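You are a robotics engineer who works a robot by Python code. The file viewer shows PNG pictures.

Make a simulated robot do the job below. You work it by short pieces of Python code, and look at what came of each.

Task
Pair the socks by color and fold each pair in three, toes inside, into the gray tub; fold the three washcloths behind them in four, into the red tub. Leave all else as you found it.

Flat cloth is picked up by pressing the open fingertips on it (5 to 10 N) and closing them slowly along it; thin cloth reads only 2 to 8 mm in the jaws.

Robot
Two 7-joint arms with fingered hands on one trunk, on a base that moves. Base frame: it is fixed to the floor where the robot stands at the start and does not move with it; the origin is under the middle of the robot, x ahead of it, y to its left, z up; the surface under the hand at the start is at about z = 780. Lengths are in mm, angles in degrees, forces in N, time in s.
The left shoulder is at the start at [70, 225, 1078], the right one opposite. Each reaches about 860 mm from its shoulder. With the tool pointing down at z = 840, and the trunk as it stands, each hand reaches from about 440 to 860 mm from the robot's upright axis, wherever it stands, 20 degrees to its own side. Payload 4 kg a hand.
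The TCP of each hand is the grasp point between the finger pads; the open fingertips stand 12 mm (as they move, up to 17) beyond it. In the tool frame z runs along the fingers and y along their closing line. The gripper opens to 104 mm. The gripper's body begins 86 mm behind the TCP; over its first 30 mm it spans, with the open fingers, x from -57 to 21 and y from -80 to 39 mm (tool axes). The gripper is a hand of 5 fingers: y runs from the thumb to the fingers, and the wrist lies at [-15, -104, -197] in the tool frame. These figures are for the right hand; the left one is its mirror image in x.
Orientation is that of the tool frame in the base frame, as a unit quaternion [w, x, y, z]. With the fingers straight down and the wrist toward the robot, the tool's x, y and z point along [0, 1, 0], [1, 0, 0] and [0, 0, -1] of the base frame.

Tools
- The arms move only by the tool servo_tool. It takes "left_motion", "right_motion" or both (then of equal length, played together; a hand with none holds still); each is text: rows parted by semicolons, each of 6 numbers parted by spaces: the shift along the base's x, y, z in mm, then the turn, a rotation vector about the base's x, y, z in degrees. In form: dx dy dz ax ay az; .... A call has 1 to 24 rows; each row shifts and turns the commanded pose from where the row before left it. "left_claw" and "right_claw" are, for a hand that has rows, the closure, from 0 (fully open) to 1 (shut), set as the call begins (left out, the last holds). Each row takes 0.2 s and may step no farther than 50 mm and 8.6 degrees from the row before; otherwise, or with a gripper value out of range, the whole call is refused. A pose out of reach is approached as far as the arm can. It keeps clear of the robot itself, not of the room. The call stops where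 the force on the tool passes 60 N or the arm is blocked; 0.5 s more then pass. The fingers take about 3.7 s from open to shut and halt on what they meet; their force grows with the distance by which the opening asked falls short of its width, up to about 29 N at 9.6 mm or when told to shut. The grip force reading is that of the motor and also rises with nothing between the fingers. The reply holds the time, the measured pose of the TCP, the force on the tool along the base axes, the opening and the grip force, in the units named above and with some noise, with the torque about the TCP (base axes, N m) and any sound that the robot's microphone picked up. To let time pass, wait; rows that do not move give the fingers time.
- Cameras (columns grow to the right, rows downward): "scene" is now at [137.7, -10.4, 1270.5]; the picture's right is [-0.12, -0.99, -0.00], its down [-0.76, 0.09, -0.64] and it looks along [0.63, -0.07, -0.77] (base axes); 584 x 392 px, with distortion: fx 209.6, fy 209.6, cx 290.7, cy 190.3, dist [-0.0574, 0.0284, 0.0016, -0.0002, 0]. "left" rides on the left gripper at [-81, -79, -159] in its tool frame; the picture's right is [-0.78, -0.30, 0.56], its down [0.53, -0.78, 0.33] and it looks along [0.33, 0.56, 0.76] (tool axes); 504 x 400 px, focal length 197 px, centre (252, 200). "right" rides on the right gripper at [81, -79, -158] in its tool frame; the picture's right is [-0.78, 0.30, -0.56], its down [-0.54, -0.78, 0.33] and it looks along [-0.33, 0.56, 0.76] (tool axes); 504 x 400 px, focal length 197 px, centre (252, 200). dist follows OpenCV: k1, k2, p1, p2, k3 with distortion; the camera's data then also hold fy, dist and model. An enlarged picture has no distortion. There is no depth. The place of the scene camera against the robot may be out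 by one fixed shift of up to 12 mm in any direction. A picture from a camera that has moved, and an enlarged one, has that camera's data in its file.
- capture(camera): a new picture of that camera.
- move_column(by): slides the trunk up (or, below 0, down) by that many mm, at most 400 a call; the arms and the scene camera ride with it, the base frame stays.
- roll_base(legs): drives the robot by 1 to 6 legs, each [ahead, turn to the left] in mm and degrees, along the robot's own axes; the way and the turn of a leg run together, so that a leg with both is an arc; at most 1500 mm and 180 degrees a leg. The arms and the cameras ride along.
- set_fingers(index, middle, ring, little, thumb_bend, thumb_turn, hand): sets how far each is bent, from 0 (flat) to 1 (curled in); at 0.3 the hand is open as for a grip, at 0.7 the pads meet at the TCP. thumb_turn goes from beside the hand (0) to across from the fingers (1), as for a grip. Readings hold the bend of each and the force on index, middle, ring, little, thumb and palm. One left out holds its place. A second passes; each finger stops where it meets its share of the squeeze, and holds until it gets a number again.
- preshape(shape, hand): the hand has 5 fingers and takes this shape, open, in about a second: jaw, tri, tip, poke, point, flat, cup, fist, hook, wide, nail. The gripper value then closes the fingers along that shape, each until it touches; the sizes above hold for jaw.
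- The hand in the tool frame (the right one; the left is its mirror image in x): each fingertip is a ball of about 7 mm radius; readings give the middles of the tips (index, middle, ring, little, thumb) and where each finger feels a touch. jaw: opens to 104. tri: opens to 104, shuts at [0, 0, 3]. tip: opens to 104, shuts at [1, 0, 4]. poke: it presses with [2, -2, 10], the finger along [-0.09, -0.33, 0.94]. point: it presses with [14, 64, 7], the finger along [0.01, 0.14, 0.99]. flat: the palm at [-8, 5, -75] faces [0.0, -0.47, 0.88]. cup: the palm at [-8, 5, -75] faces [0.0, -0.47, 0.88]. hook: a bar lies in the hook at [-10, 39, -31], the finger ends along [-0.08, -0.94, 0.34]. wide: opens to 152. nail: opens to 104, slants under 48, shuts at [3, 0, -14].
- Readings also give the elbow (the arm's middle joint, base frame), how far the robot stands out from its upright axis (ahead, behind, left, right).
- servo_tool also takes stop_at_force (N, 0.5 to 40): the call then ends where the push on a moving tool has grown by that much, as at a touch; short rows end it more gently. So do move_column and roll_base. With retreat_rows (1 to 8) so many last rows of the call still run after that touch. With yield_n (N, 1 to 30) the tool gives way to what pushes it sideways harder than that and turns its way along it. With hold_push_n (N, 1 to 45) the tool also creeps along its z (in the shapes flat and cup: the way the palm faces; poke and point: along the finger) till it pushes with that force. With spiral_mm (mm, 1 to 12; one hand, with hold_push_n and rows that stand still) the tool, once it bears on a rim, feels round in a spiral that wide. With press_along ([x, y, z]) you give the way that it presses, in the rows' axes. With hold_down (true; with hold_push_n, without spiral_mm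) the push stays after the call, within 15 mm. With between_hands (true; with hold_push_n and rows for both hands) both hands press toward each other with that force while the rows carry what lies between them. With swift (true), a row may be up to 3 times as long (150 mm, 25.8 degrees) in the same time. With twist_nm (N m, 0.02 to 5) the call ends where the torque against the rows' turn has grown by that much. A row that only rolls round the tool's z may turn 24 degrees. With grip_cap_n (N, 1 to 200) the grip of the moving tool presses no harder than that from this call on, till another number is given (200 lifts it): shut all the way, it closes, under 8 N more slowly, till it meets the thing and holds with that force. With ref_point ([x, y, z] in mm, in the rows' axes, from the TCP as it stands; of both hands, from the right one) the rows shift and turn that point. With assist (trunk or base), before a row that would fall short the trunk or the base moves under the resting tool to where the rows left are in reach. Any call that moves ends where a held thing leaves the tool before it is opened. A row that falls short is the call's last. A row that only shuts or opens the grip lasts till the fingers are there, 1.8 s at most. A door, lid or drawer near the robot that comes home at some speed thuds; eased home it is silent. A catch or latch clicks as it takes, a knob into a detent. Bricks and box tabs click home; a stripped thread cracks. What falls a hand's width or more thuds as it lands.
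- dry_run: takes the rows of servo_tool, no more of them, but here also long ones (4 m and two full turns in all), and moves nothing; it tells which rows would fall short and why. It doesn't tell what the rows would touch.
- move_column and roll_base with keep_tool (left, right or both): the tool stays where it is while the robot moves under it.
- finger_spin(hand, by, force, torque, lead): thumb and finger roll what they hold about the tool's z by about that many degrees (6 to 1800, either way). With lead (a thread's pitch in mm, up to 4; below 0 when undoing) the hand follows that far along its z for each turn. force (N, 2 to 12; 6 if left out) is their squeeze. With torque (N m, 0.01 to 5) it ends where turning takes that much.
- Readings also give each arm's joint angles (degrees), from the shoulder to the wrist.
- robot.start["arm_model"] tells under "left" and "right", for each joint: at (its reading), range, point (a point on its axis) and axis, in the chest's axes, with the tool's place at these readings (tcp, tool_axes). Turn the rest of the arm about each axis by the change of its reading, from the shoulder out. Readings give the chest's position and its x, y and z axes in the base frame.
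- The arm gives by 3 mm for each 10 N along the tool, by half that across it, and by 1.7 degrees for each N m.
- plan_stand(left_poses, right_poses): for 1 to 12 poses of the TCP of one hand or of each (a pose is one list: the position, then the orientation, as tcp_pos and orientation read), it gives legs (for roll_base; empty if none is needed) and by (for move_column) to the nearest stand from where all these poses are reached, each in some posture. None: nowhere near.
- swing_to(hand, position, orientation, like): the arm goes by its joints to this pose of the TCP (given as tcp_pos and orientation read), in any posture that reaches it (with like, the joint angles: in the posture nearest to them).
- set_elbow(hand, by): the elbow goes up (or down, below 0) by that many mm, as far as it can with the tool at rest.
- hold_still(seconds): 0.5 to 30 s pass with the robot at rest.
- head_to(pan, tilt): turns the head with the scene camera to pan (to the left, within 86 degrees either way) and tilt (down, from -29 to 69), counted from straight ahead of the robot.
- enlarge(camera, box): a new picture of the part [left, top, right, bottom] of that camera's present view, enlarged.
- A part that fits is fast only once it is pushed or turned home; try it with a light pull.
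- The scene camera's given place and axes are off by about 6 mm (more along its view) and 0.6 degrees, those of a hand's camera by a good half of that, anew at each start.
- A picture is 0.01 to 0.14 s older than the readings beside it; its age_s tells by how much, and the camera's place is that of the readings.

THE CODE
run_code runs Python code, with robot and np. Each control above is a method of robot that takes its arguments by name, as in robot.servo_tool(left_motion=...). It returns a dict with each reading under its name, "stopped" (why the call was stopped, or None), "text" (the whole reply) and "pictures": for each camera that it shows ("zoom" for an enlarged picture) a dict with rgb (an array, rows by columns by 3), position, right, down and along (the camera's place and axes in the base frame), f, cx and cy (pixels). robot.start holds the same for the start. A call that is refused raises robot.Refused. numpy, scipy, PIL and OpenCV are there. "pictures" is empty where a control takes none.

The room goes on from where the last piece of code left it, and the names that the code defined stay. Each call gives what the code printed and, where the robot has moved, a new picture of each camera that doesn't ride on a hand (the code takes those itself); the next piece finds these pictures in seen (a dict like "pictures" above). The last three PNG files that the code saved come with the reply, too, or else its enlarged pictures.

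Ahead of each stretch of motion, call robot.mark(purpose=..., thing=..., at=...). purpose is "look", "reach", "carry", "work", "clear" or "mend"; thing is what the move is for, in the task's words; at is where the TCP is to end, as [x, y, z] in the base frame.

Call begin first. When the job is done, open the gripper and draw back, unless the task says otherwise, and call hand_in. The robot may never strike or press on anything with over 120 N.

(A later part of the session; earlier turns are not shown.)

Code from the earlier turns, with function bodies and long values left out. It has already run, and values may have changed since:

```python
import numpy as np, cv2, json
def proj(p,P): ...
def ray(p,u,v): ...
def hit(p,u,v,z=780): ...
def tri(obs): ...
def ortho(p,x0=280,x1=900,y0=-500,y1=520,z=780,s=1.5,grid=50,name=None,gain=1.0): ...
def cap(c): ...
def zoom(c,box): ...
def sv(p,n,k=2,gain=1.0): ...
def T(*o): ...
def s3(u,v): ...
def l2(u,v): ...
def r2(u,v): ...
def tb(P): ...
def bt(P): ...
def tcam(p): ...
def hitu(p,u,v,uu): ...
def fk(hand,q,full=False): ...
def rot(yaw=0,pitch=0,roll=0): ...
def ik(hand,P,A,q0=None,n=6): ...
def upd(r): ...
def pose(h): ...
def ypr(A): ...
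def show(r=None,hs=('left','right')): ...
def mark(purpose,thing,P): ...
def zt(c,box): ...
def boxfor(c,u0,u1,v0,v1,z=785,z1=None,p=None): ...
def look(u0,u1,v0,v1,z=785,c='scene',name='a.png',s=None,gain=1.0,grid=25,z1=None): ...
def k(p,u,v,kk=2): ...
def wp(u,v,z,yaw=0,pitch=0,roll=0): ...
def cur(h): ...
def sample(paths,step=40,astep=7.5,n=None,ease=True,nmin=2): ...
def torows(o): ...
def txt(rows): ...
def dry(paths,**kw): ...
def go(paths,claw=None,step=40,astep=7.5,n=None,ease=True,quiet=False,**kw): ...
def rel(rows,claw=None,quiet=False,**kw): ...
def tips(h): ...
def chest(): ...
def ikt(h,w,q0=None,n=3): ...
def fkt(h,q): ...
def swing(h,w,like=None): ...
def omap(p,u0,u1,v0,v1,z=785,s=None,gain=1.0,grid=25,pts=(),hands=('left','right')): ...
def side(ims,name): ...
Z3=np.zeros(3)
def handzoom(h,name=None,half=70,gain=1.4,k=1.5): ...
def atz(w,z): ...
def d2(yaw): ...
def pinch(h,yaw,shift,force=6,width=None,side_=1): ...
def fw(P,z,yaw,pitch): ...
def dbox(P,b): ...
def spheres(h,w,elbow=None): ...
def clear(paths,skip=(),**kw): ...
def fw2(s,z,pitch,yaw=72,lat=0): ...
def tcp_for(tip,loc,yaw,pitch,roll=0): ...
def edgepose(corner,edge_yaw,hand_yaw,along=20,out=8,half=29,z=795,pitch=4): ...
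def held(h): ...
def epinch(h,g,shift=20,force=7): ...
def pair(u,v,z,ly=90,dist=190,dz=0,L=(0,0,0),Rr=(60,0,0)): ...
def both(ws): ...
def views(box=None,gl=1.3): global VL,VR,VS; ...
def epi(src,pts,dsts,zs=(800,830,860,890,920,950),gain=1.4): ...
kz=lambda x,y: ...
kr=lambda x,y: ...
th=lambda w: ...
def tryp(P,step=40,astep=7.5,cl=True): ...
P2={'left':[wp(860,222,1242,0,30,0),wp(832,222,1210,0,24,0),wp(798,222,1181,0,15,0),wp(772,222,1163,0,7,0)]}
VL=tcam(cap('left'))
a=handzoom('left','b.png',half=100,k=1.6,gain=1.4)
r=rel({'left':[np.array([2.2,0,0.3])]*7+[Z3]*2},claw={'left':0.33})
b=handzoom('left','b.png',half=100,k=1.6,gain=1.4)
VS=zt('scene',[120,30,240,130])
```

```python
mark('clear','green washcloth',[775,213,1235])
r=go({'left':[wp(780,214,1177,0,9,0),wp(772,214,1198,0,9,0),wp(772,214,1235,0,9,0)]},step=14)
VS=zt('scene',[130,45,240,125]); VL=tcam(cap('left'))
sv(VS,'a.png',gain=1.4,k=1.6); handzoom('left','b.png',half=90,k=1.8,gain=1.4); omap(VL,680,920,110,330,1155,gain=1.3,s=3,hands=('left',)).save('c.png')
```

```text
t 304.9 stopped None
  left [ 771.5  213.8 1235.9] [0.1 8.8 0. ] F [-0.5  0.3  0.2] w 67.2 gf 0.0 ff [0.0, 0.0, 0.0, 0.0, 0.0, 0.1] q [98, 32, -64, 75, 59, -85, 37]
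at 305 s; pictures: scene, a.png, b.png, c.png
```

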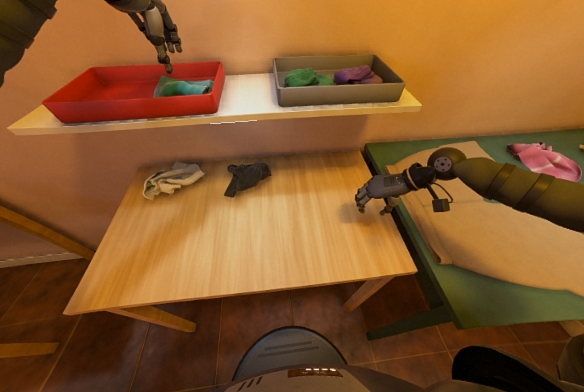

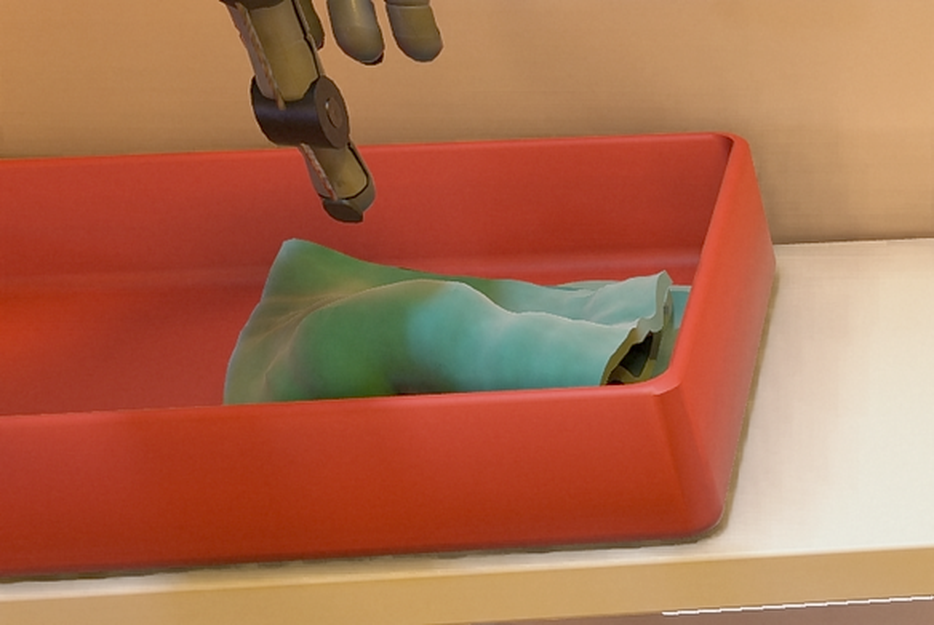

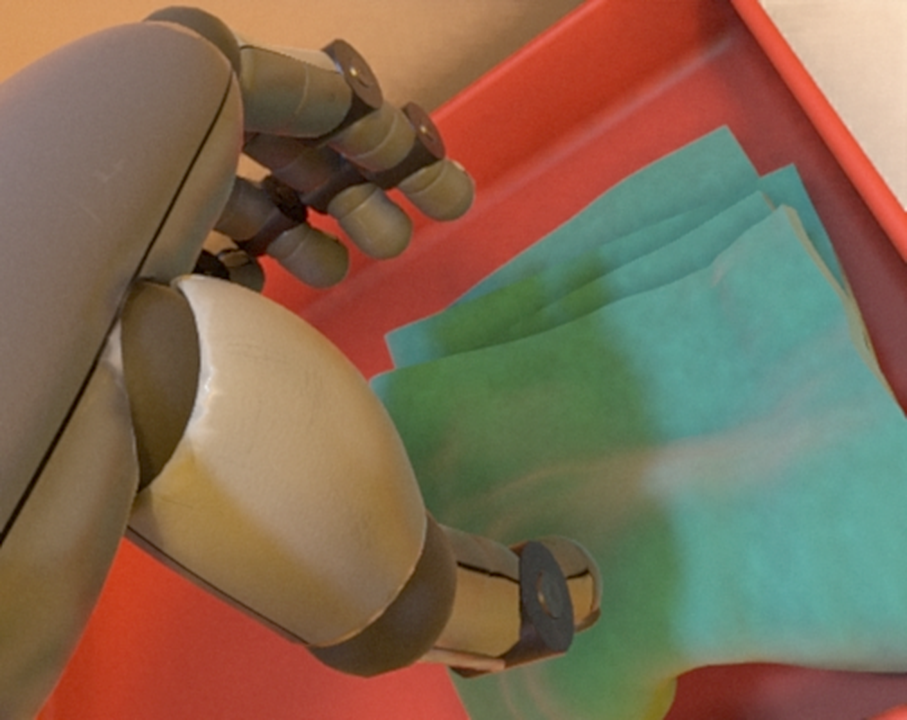

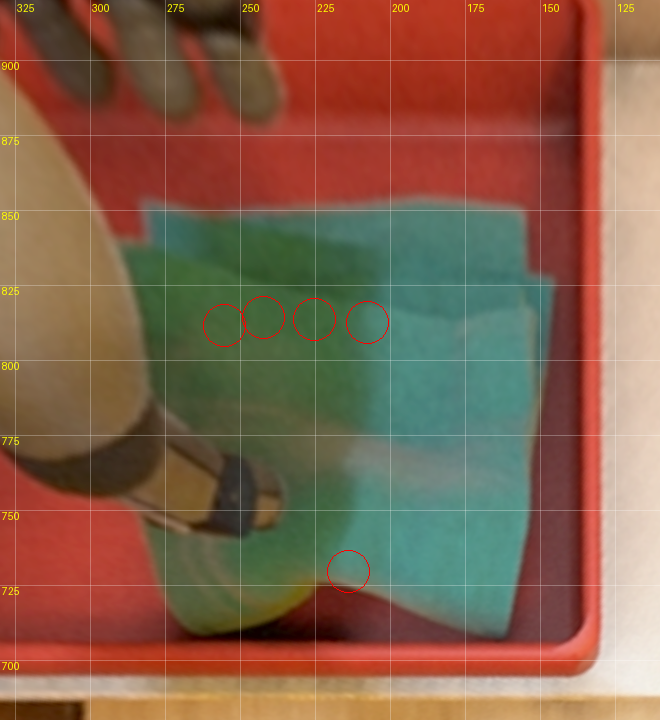

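```python
for z in (1170,1180,1190): q=k(VS,440,283,1.6); print(hit(VS,q[1],q[2],z).round(0))
mark('work','green washcloth',[762,212,1163])
r=go({'left':[wp(754,212,1212,0,2,0)]},claw={'left':0.82},n=8,quiet=True); print(r['left_grip_width'])
r=go({'left':[wp(754,212,1180,0,2,0),wp(760,212,1163,0,2,0),wp(766,212,1161,0,2,0)]},step=9)
mark('clear','green washcloth',[740,212,1235])
r=go({'left':[wp(766,212,1190,0,4,0),wp(745,212,1238,0,9,0)]},step=22,quiet=True)
VS=zt('scene',[130,45,240,125]); VL=tcam(cap('left'))
sv(VS,'a.png',gain=1.4,k=1.6); handzoom('left','b.png',half=90,k=1.8,gain=1.4); omap(VL,680,920,110,330,1155,gain=1.3,s=3,hands=()).save('c.png')
```

```text
[ 813.  227. 1170.]
[ 787.  217. 1180.]
[ 761.  207. 1190.]
20.8
t 308.9 stopped None
  left [ 764.6  211.1 1162.8] [-0.1  1.9  0. ] F [-1.3  0.2  3.8] w 16.3 gf 1.4 ff [0.0, 0.1, 0.1, 0.0, 0.1, 0.0] q [92, 33, -66, 76, 60, -85, 38]
at 310 s; pictures: scene, a.png, b.png, c.png
```

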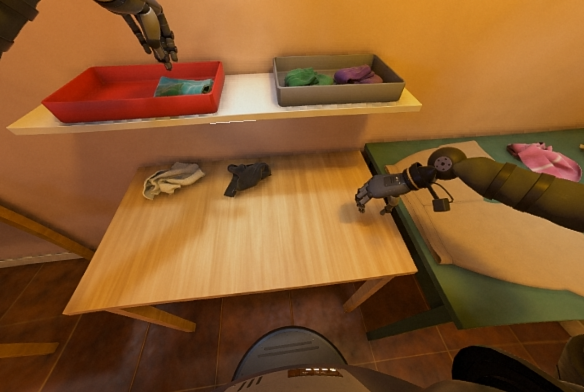

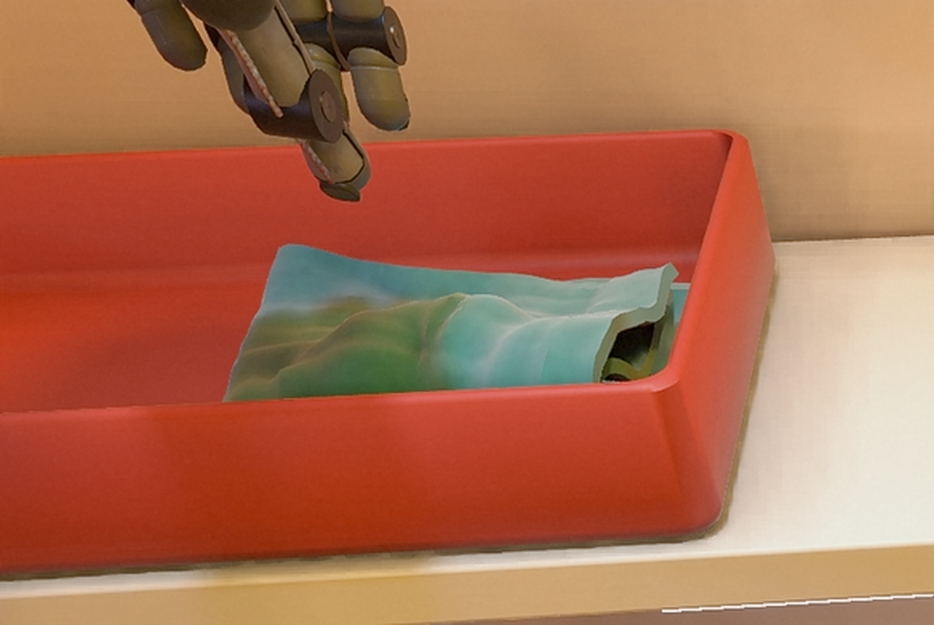

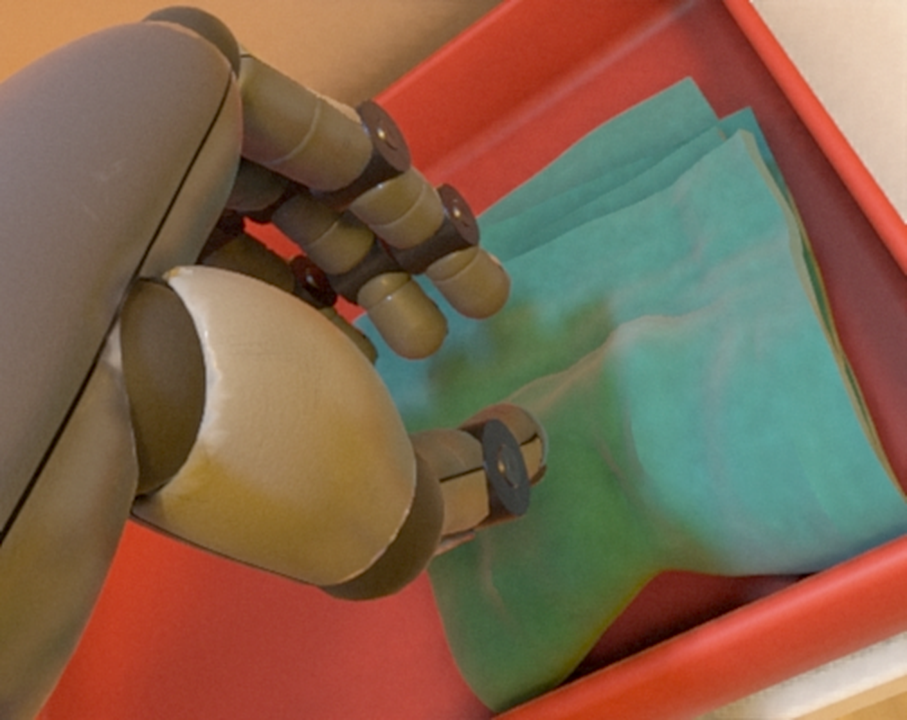

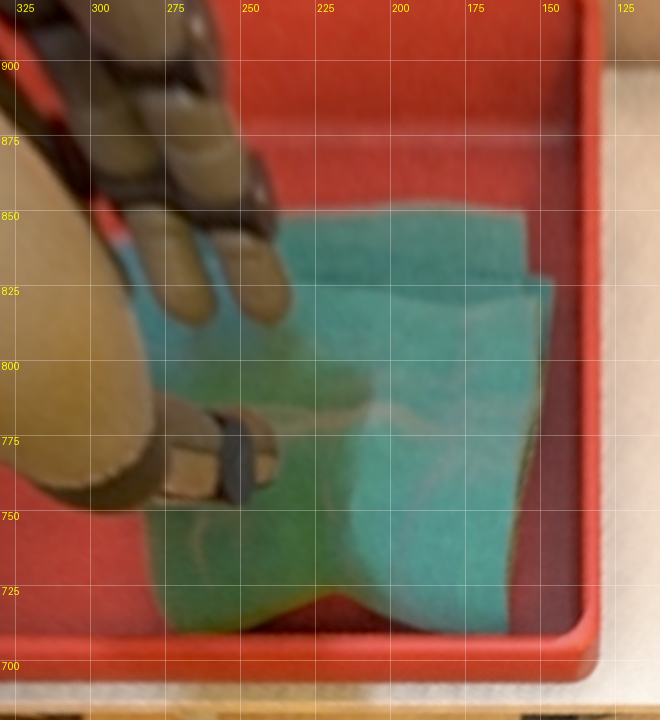

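```python
zs=zt('scene',[185,70,225,105]); zl=zt('left',[280,170,380,290])
side([sv(zs,'a.png',gain=1.6,k=1.6),sv(zl,'a.png',gain=1.5,k=1.8)],'a.png')
G=look(680,940,-20,240,790,name='b.png',gain=2.0)
B=look(690,945,270,570,790,name='c.png',gain=1.2)
```

```text
at 310 s; pictures: a.png, b.png, c.png
```

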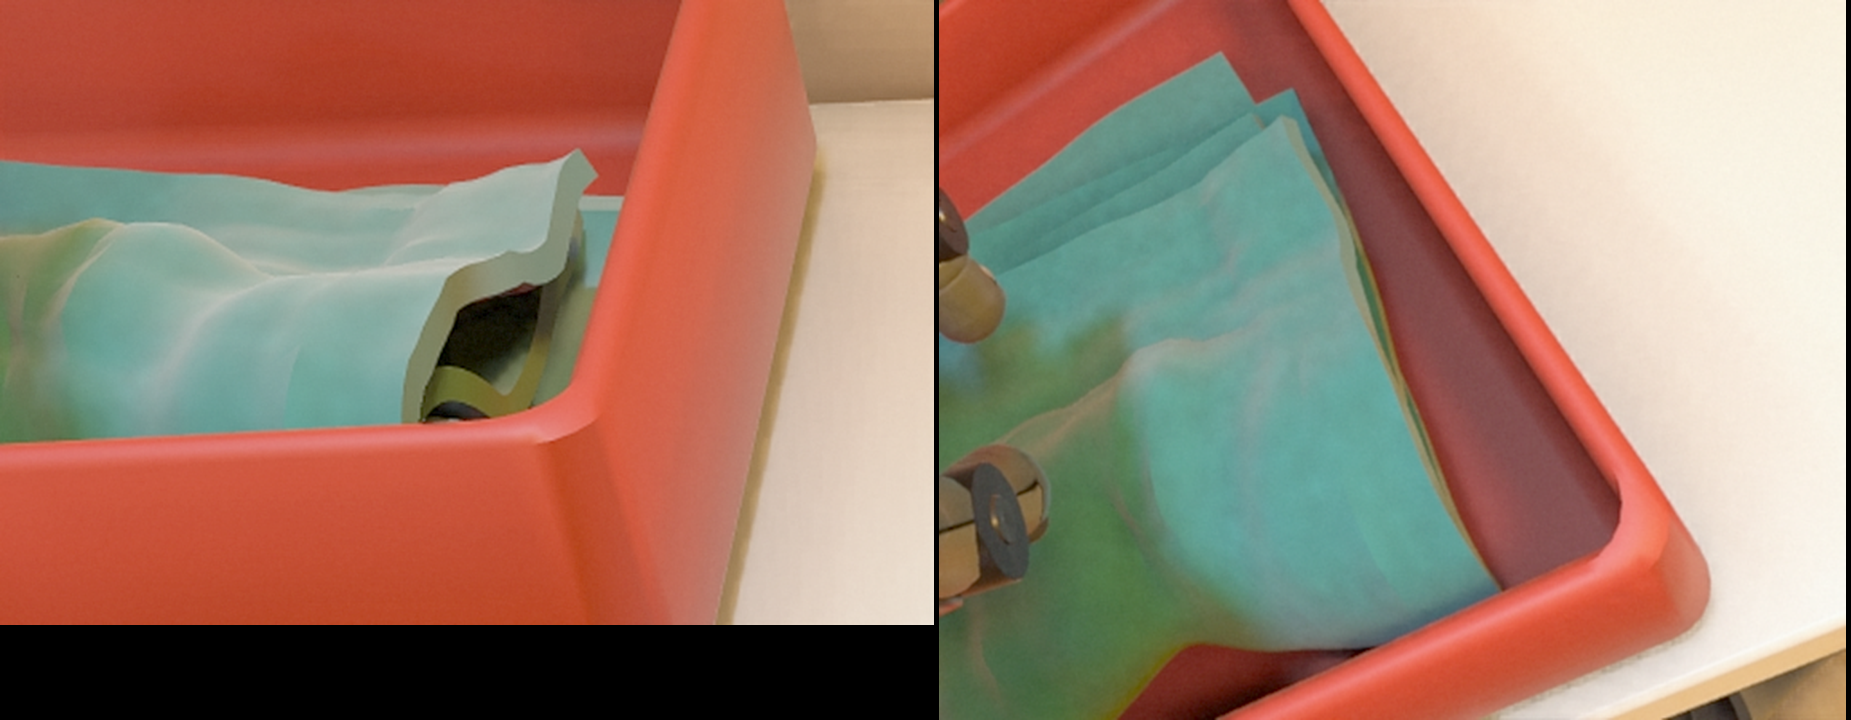

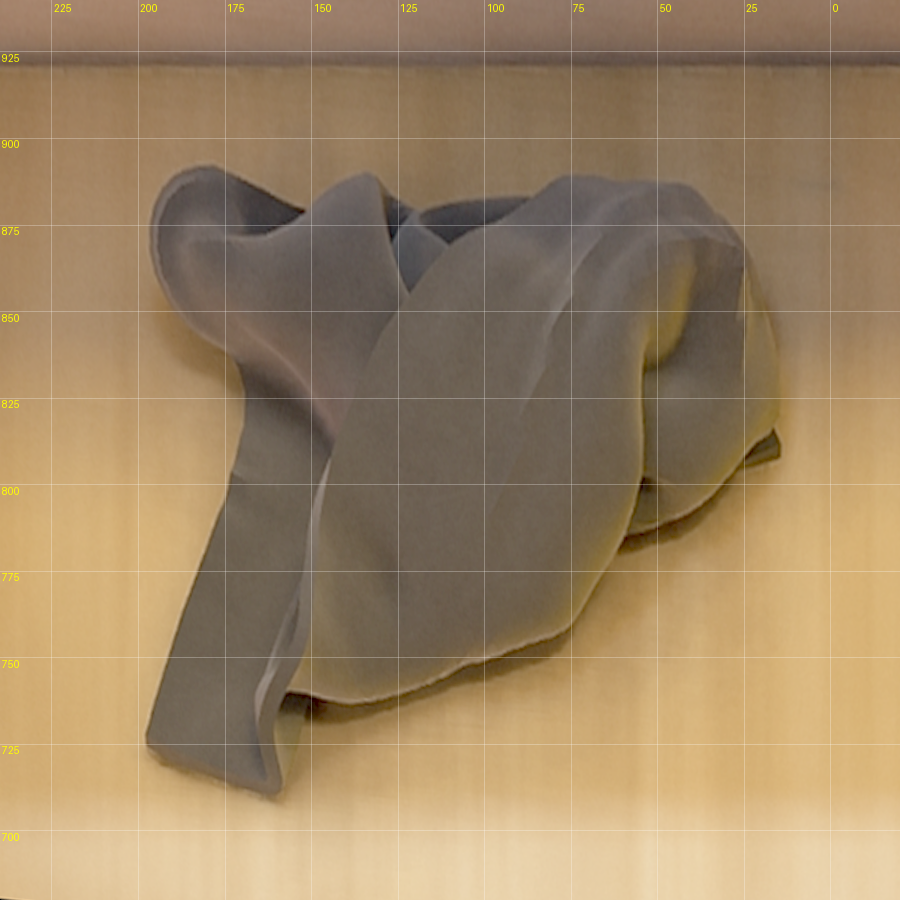

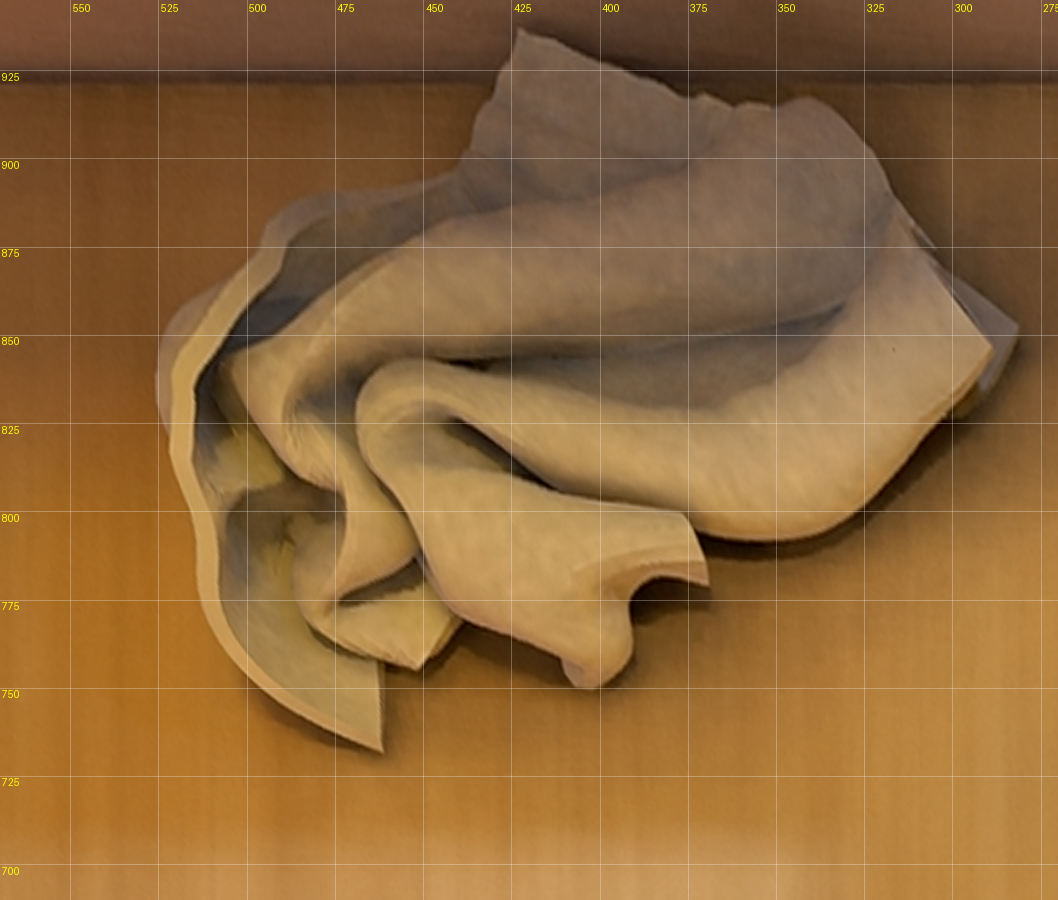

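```python
g=edgepose((730,201),-111,-18,along=19); print(g.round(1))
P={'left':[wp(650,212,1228,-2,10,0),wp(600,205,1130,-8,8,0),wp(600,198,980,-14,6,0),wp(665,188,872,-18,4,0),atz(g,830)]}
if tryp(P):
    mark('reach','dark gray washcloth',g[:3])
    r=go(P,claw={'left':0.58},step=42)
    VL=tcam(cap('left')); omap(VL,680,830,100,250,783,gain=1.8,s=4.5,hands=('left',)).save('a.png'); handzoom('left','b.png',half=90,k=2,gain=1.8)
```

```text
[743.2 176.8 795.  -18.    4.    0. ]
left {'shelf': (27, 8), 'red': (36, 7)}
17 ok
t 313.8 stopped None
  left [742.5 176.8 829.7] [-17.8   4.2   0.1] F [-0.1  0.2  1.8] w 42.6 gf 0.1 ff [0.0, 0.0, 0.0, 0.1, 0.0, 0.1] q [62, 36, -79, 78, 46, -44, 35]
at 314 s; pictures: scene, a.png, b.png
```

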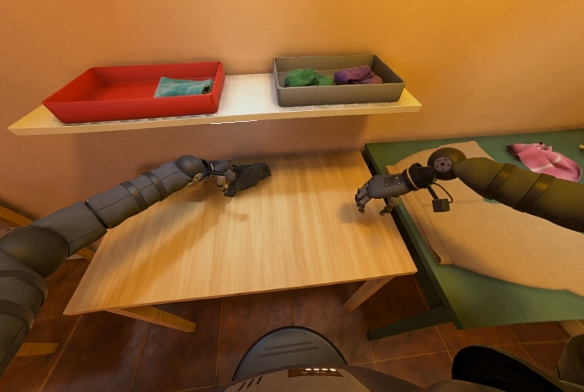

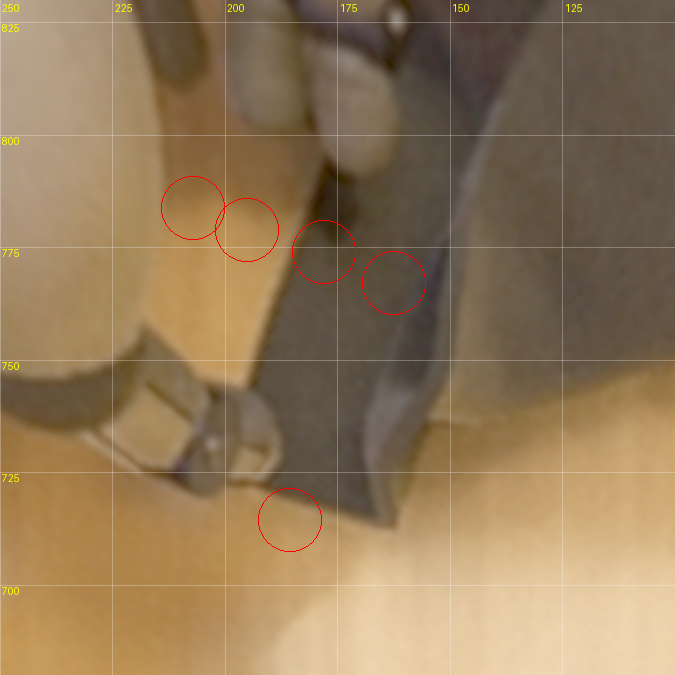

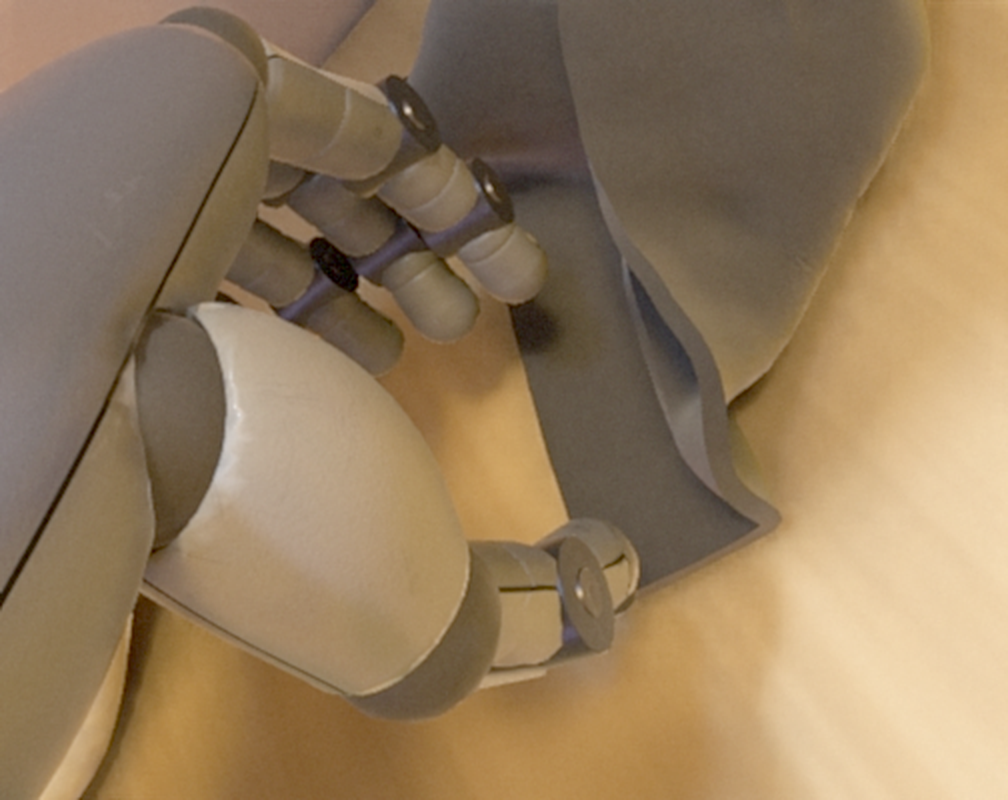

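```python
g=wp(740,179,795,-18,4,0)
ok=epinch('left',g,shift=19,force=7)
VS=zt('scene',[195,150,290,215]); sv(VS,'a.png',gain=1.9,k=1.6)
```

```text
t 318.7 stopped None
  left [758.3 172.4 792.8] [-18.3   4.   -0.1] F [-1.3  0.9  6.8] w 0.0 gf 29.2 ff [0.0, 0.1, 0.0, 0.1, 0.1, 0.0] q [60, 31, -79, 68, 48, -38, 30]
[[-6.2, -0.5, 1.9], [11.6, -2.3, 2.0], [28.4, 0.2, 0.1], [43.2, 2.0, -12.7], [0.1, -16.9, 1.2]] HELD
at 319 s; pictures: scene, c.png, a.png
```

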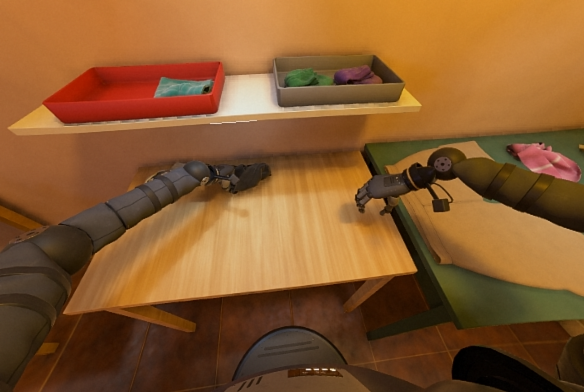

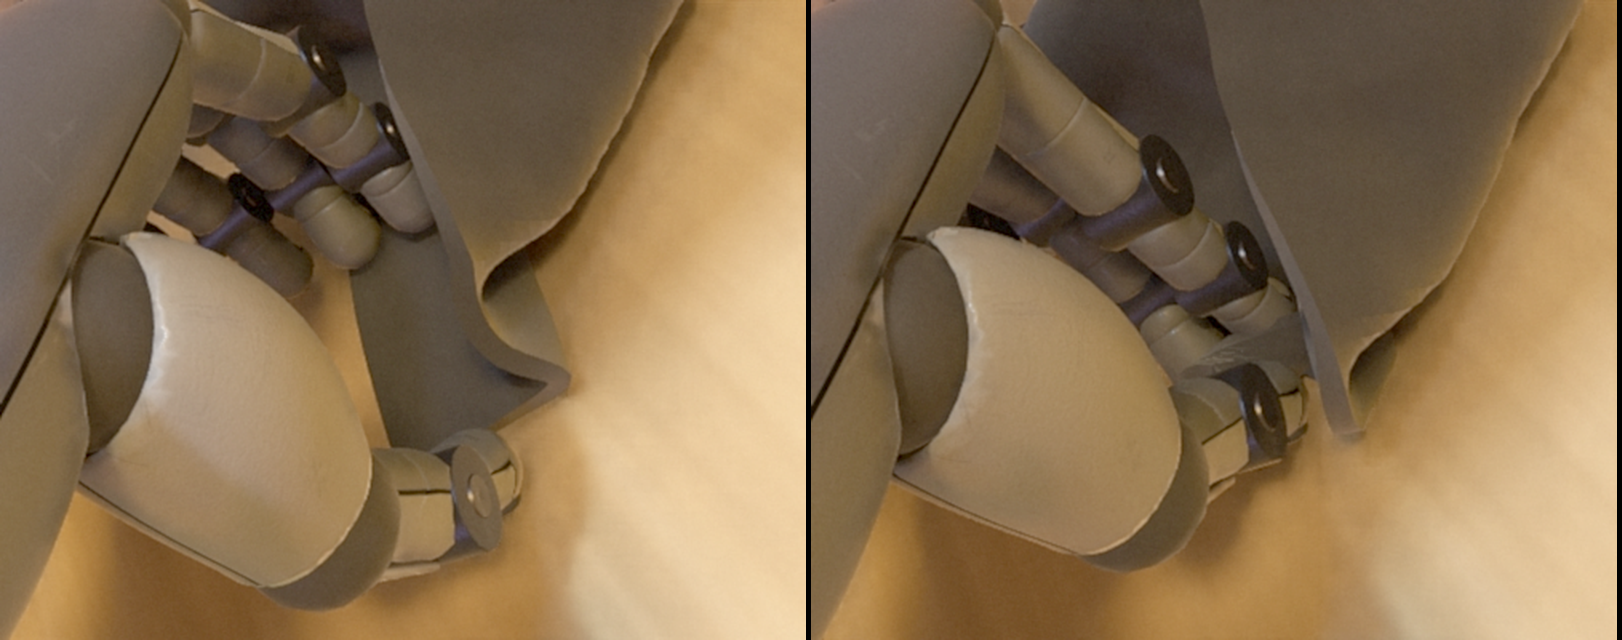

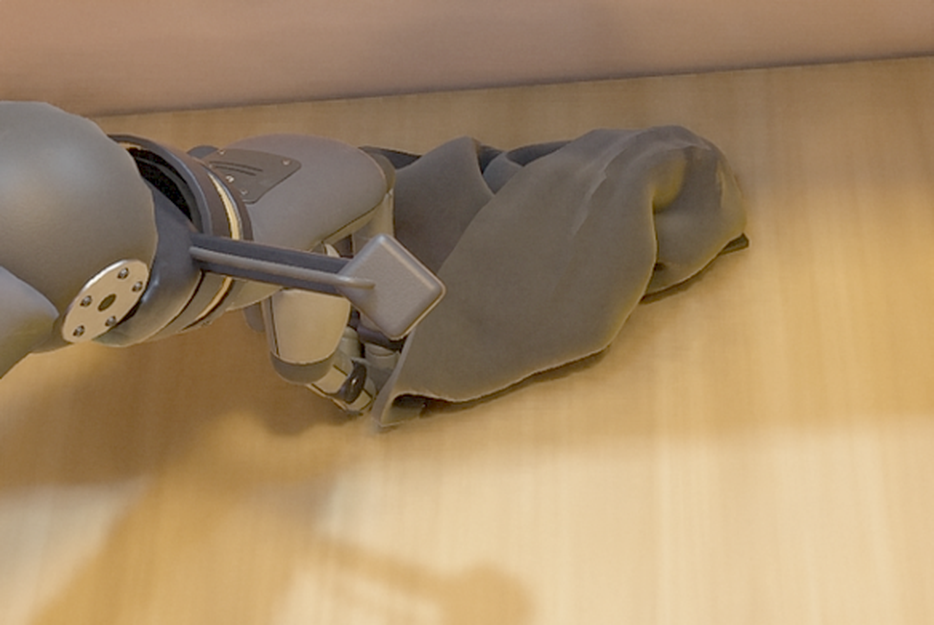

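```python
P={'left':[wp(745,180,815,-18,4,0),wp(650,215,835,-18,4,0),wp(560,240,880,-18,3,0),wp(510,250,940,-18,0,0)]}
if tryp(P):
    mark('work','dark gray washcloth',P['left'][-1][:3])
    r=go(P,step=30); views([140,130,340,290],gl=1.8)
```

```text
left {'shelf': (66, 1), 'table': (35, 0)}
10 ok
t 321.7 stopped None
  left [509.9 250.6 936.4] [-17.7  -0.2   0.4] F [0.3 0.3 0.3] w 0.0 gf 28.7 ff [0.0, 0.1, 0.1, 0.0, 0.0, 0.0] q [57, 74, -71, 135, 48, -61, 49]
at 322 s; pictures: scene, a.png, b.png, c.png
```

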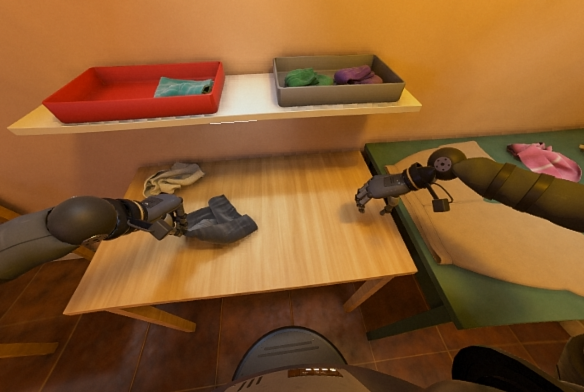

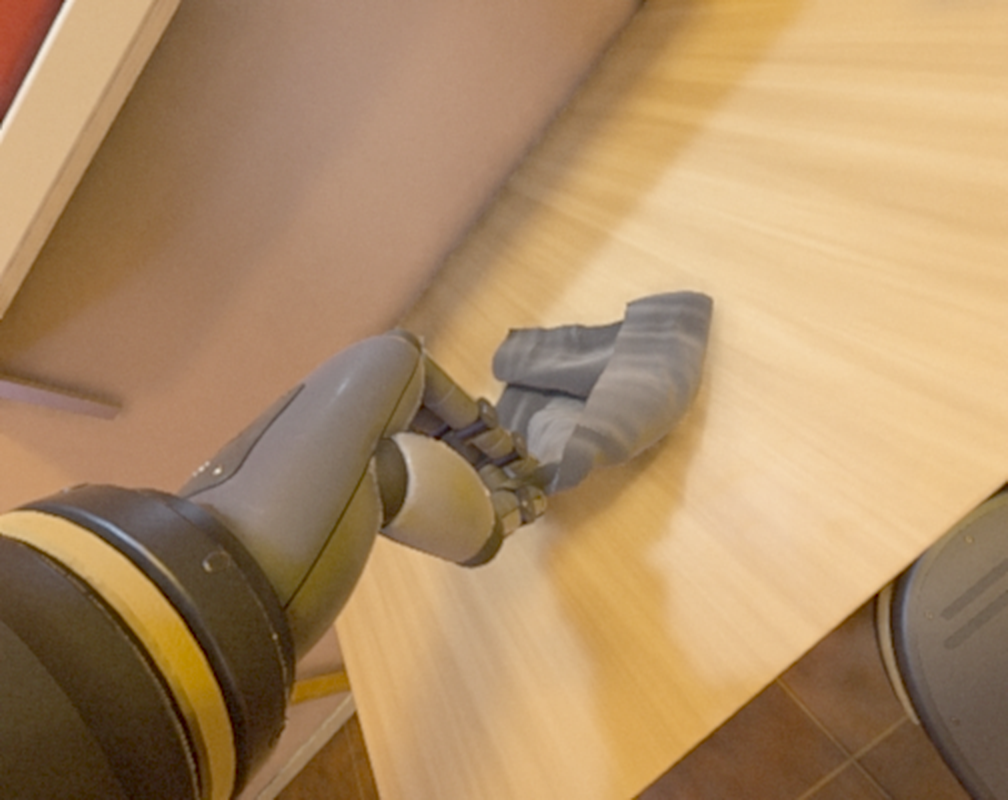

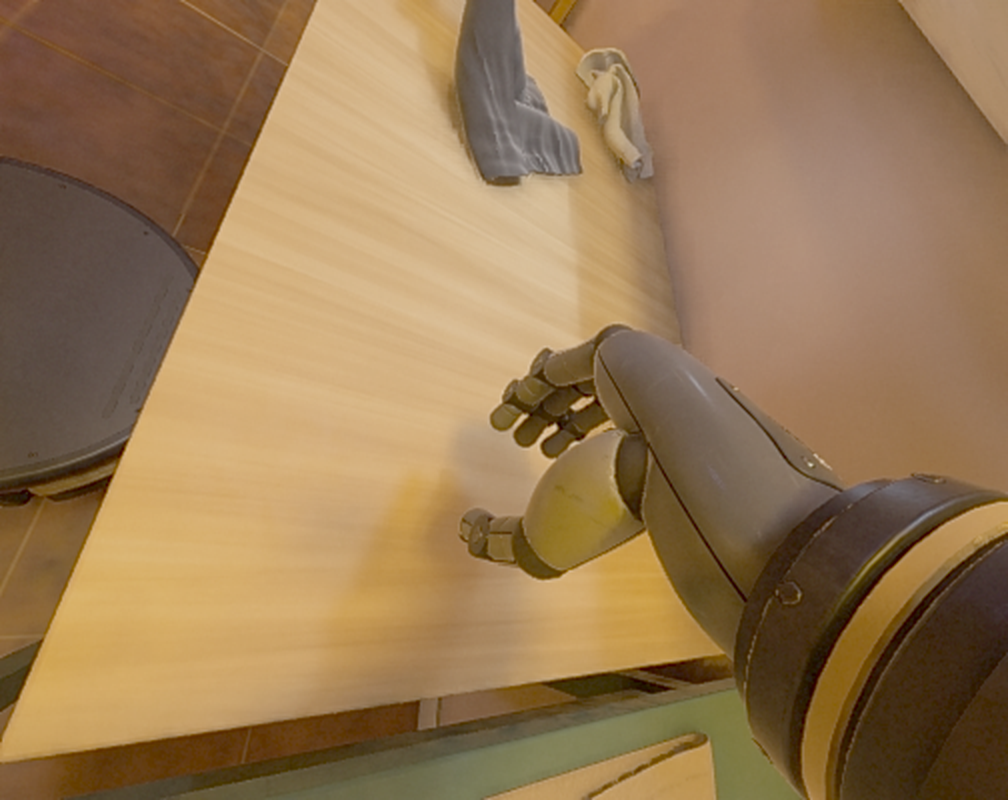

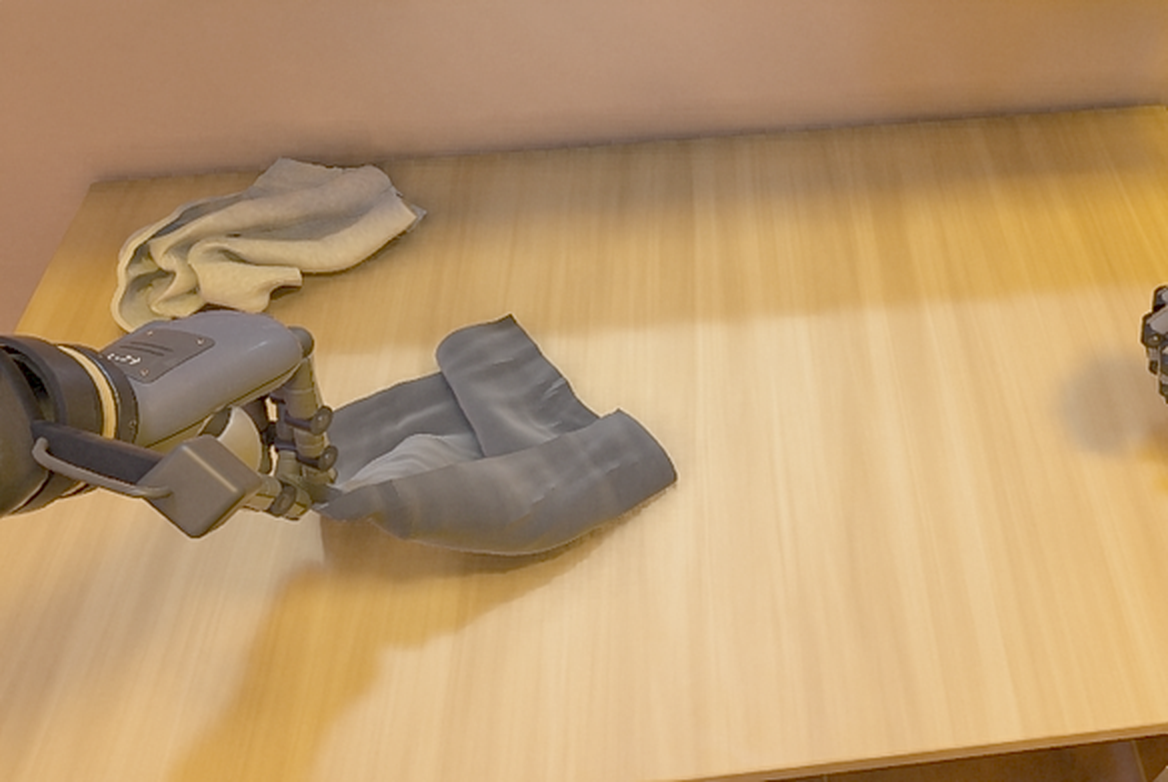

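```python
ZS=zt('scene',[180,185,270,250]); sv(ZS,'a.png',gain=1.7)
ZL=zt('left',[235,130,375,260]); sv(ZL,'b.png',gain=1.5)
ZR=zt('right',[210,20,310,110]); sv(ZR,'c.png',gain=1.7)
```

```text
at 322 s; pictures: a.png, b.png, c.png
```

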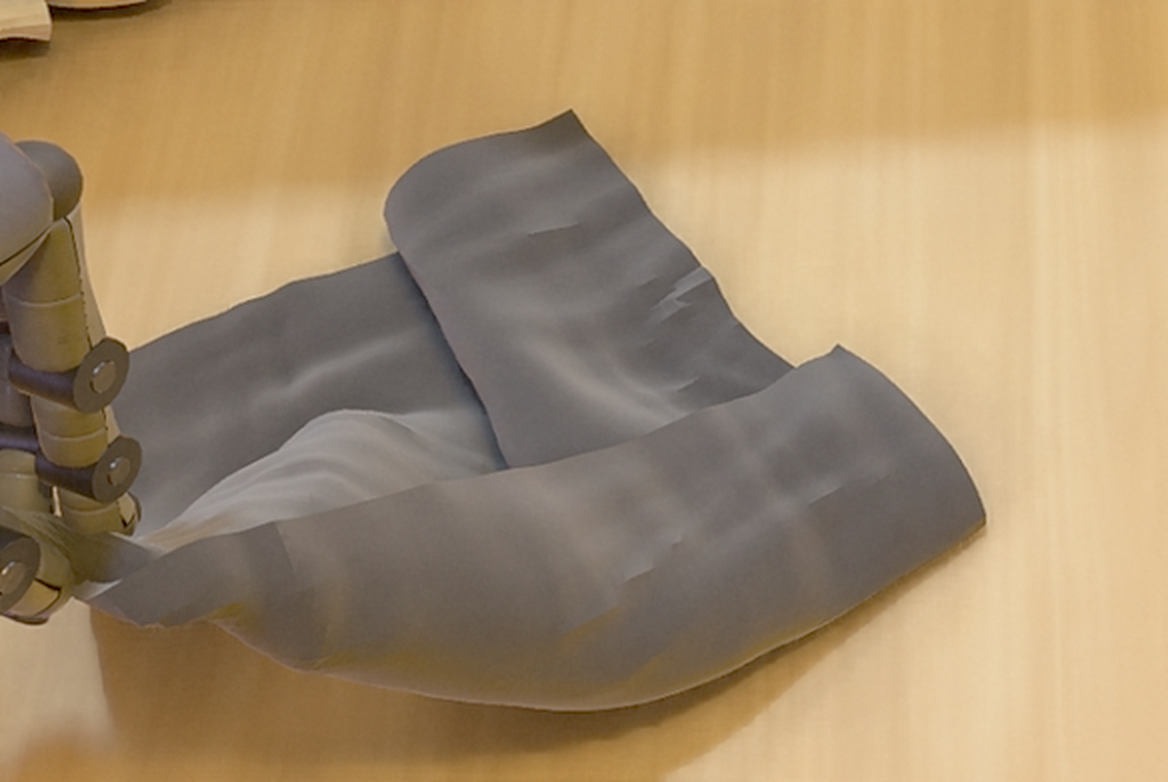

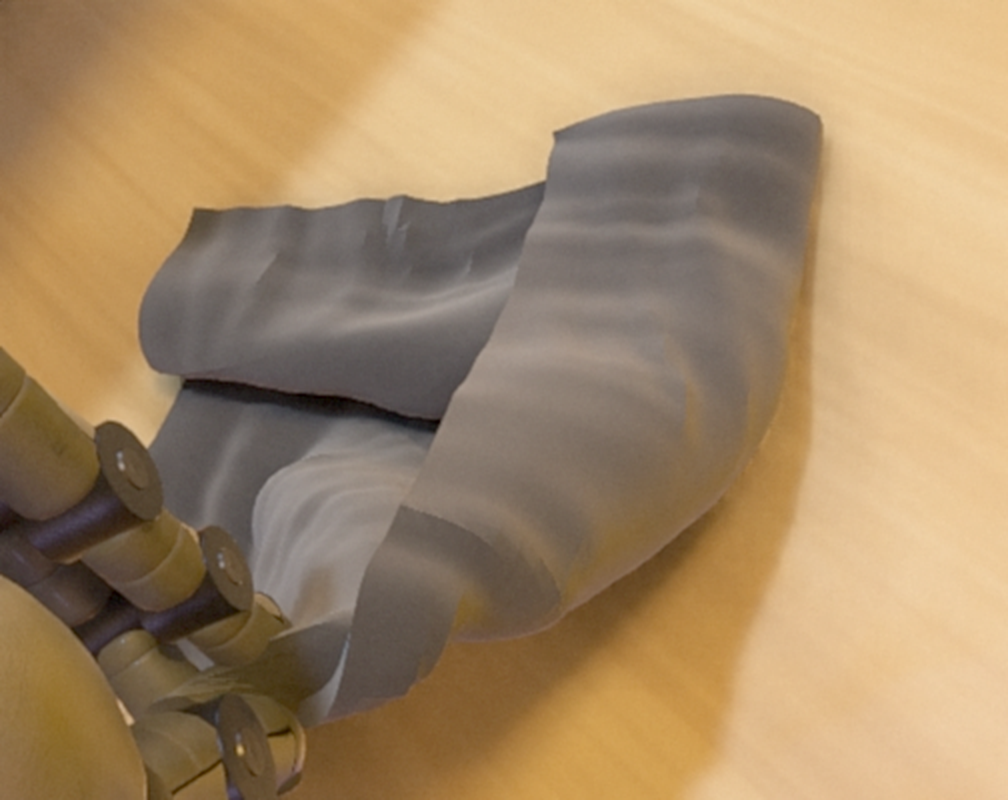

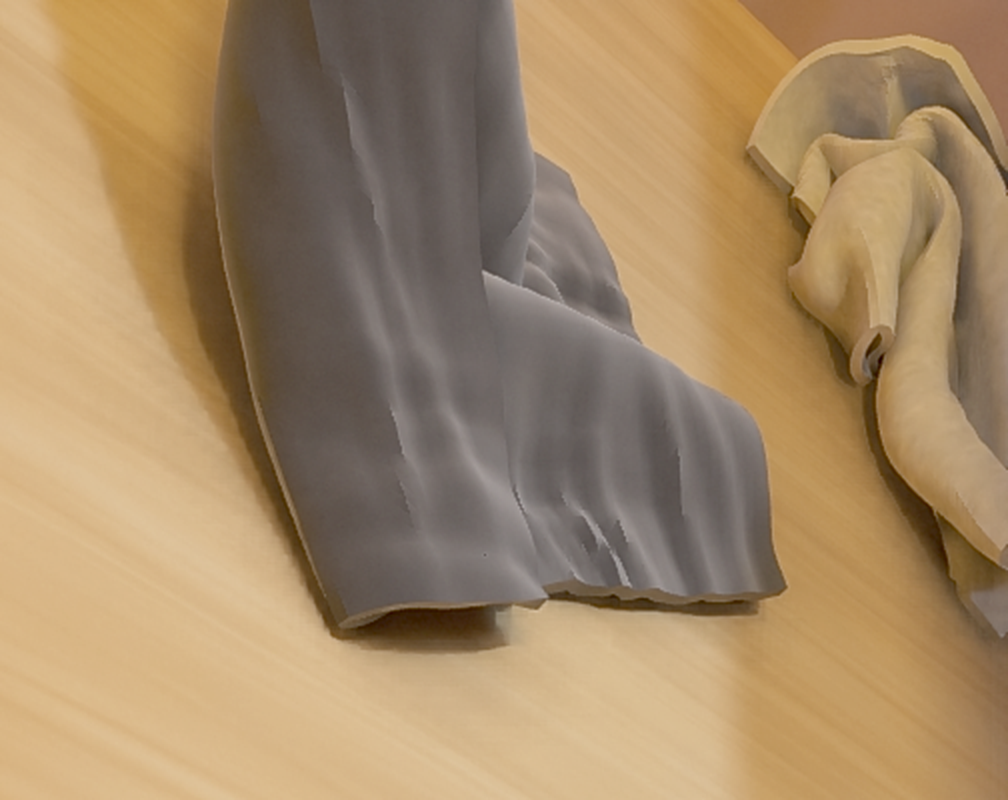

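```python
C2=T(k(ZS,838,346),k(ZL,555,134),k(ZR,549,598)); T(k(ZS,838,346),k(ZL,555,134)); T(k(ZL,555,134),k(ZR,549,598))
T(k(ZS,986,520),k(ZL,821,125),k(ZR,340,626)); C3=T(k(ZS,571,110),k(ZL,194,208),k(ZR,787,590))
T(k(ZS,272,522),k(ZL,402,505))
side([omap(p,480,740,20,300,z,gain=1.6,s=2.3,hands=()) for p,z in ((ZS,785),(ZS,808),(ZL,808))],'a.png')
```

```text
[626. 114. 794.] [array([-3.3,  4.6]), array([-1.3, -4.7]), array([0.1, 1.9])]
[633. 114. 786.] [array([0.5, 3.9]), array([-3.1, -2.3])]
[626. 116. 794.] [array([-1.5, -1.3]), array([-2.2,  0. ])]
[572.  74. 783.] [array([-4.2,  4.8]), array([ 0.1, -5.2]), array([1.1, 2.4])]
[725. 200. 791.] [array([-1.6,  6. ]), array([-1.7, -2.7]), array([2.4, 1.2])]
[512. 213. 916.] [array([-0.5,  3.4]), array([-2.9, -3.4])]
at 322 s; pictures: a.png
```

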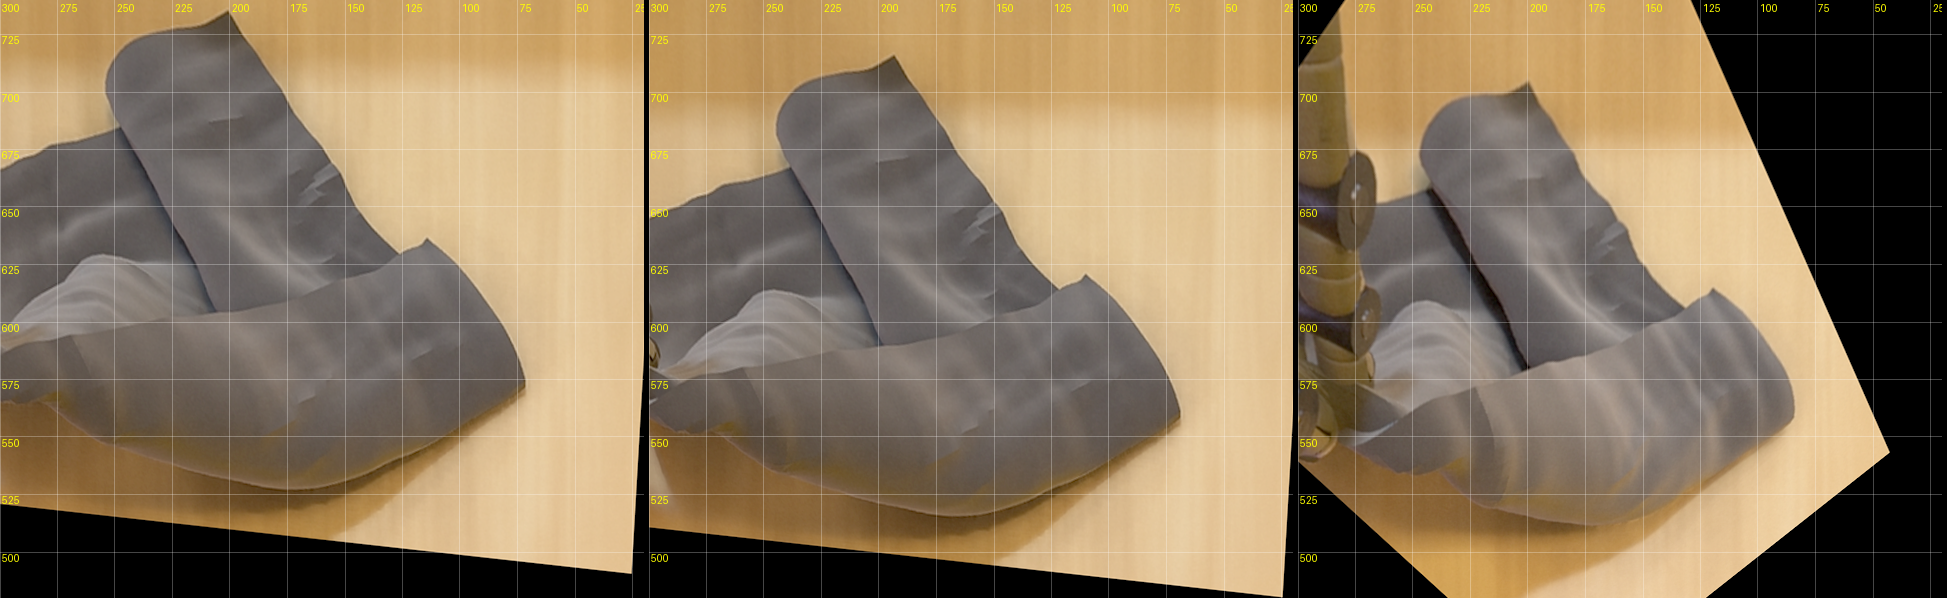

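```python
P={'left':[wp(530,215,1020,-16,0,0),wp(545,160,1110,-13,0,0),wp(545,130,1175,-10,0,0)]}
if tryp(P):
    mark('work','dark gray washcloth',P['left'][-1][:3])
    r=go(P,step=30); views([150,80,350,280],gl=1.6)
```

```text
left {}
9 ok
t 324.6 stopped None
  left [ 545.3  130.1 1176.1] [-10.5   0.3  -0. ] F [-0.3  1.2 -0.4] w 0.0 gf 28.7 ff [0.0, 0.0, 0.0, 0.0, 0.0, 0.1] q [94, 41, -60, 122, 74, -102, 64]
at 325 s; pictures: scene, a.png, b.png, c.png
```

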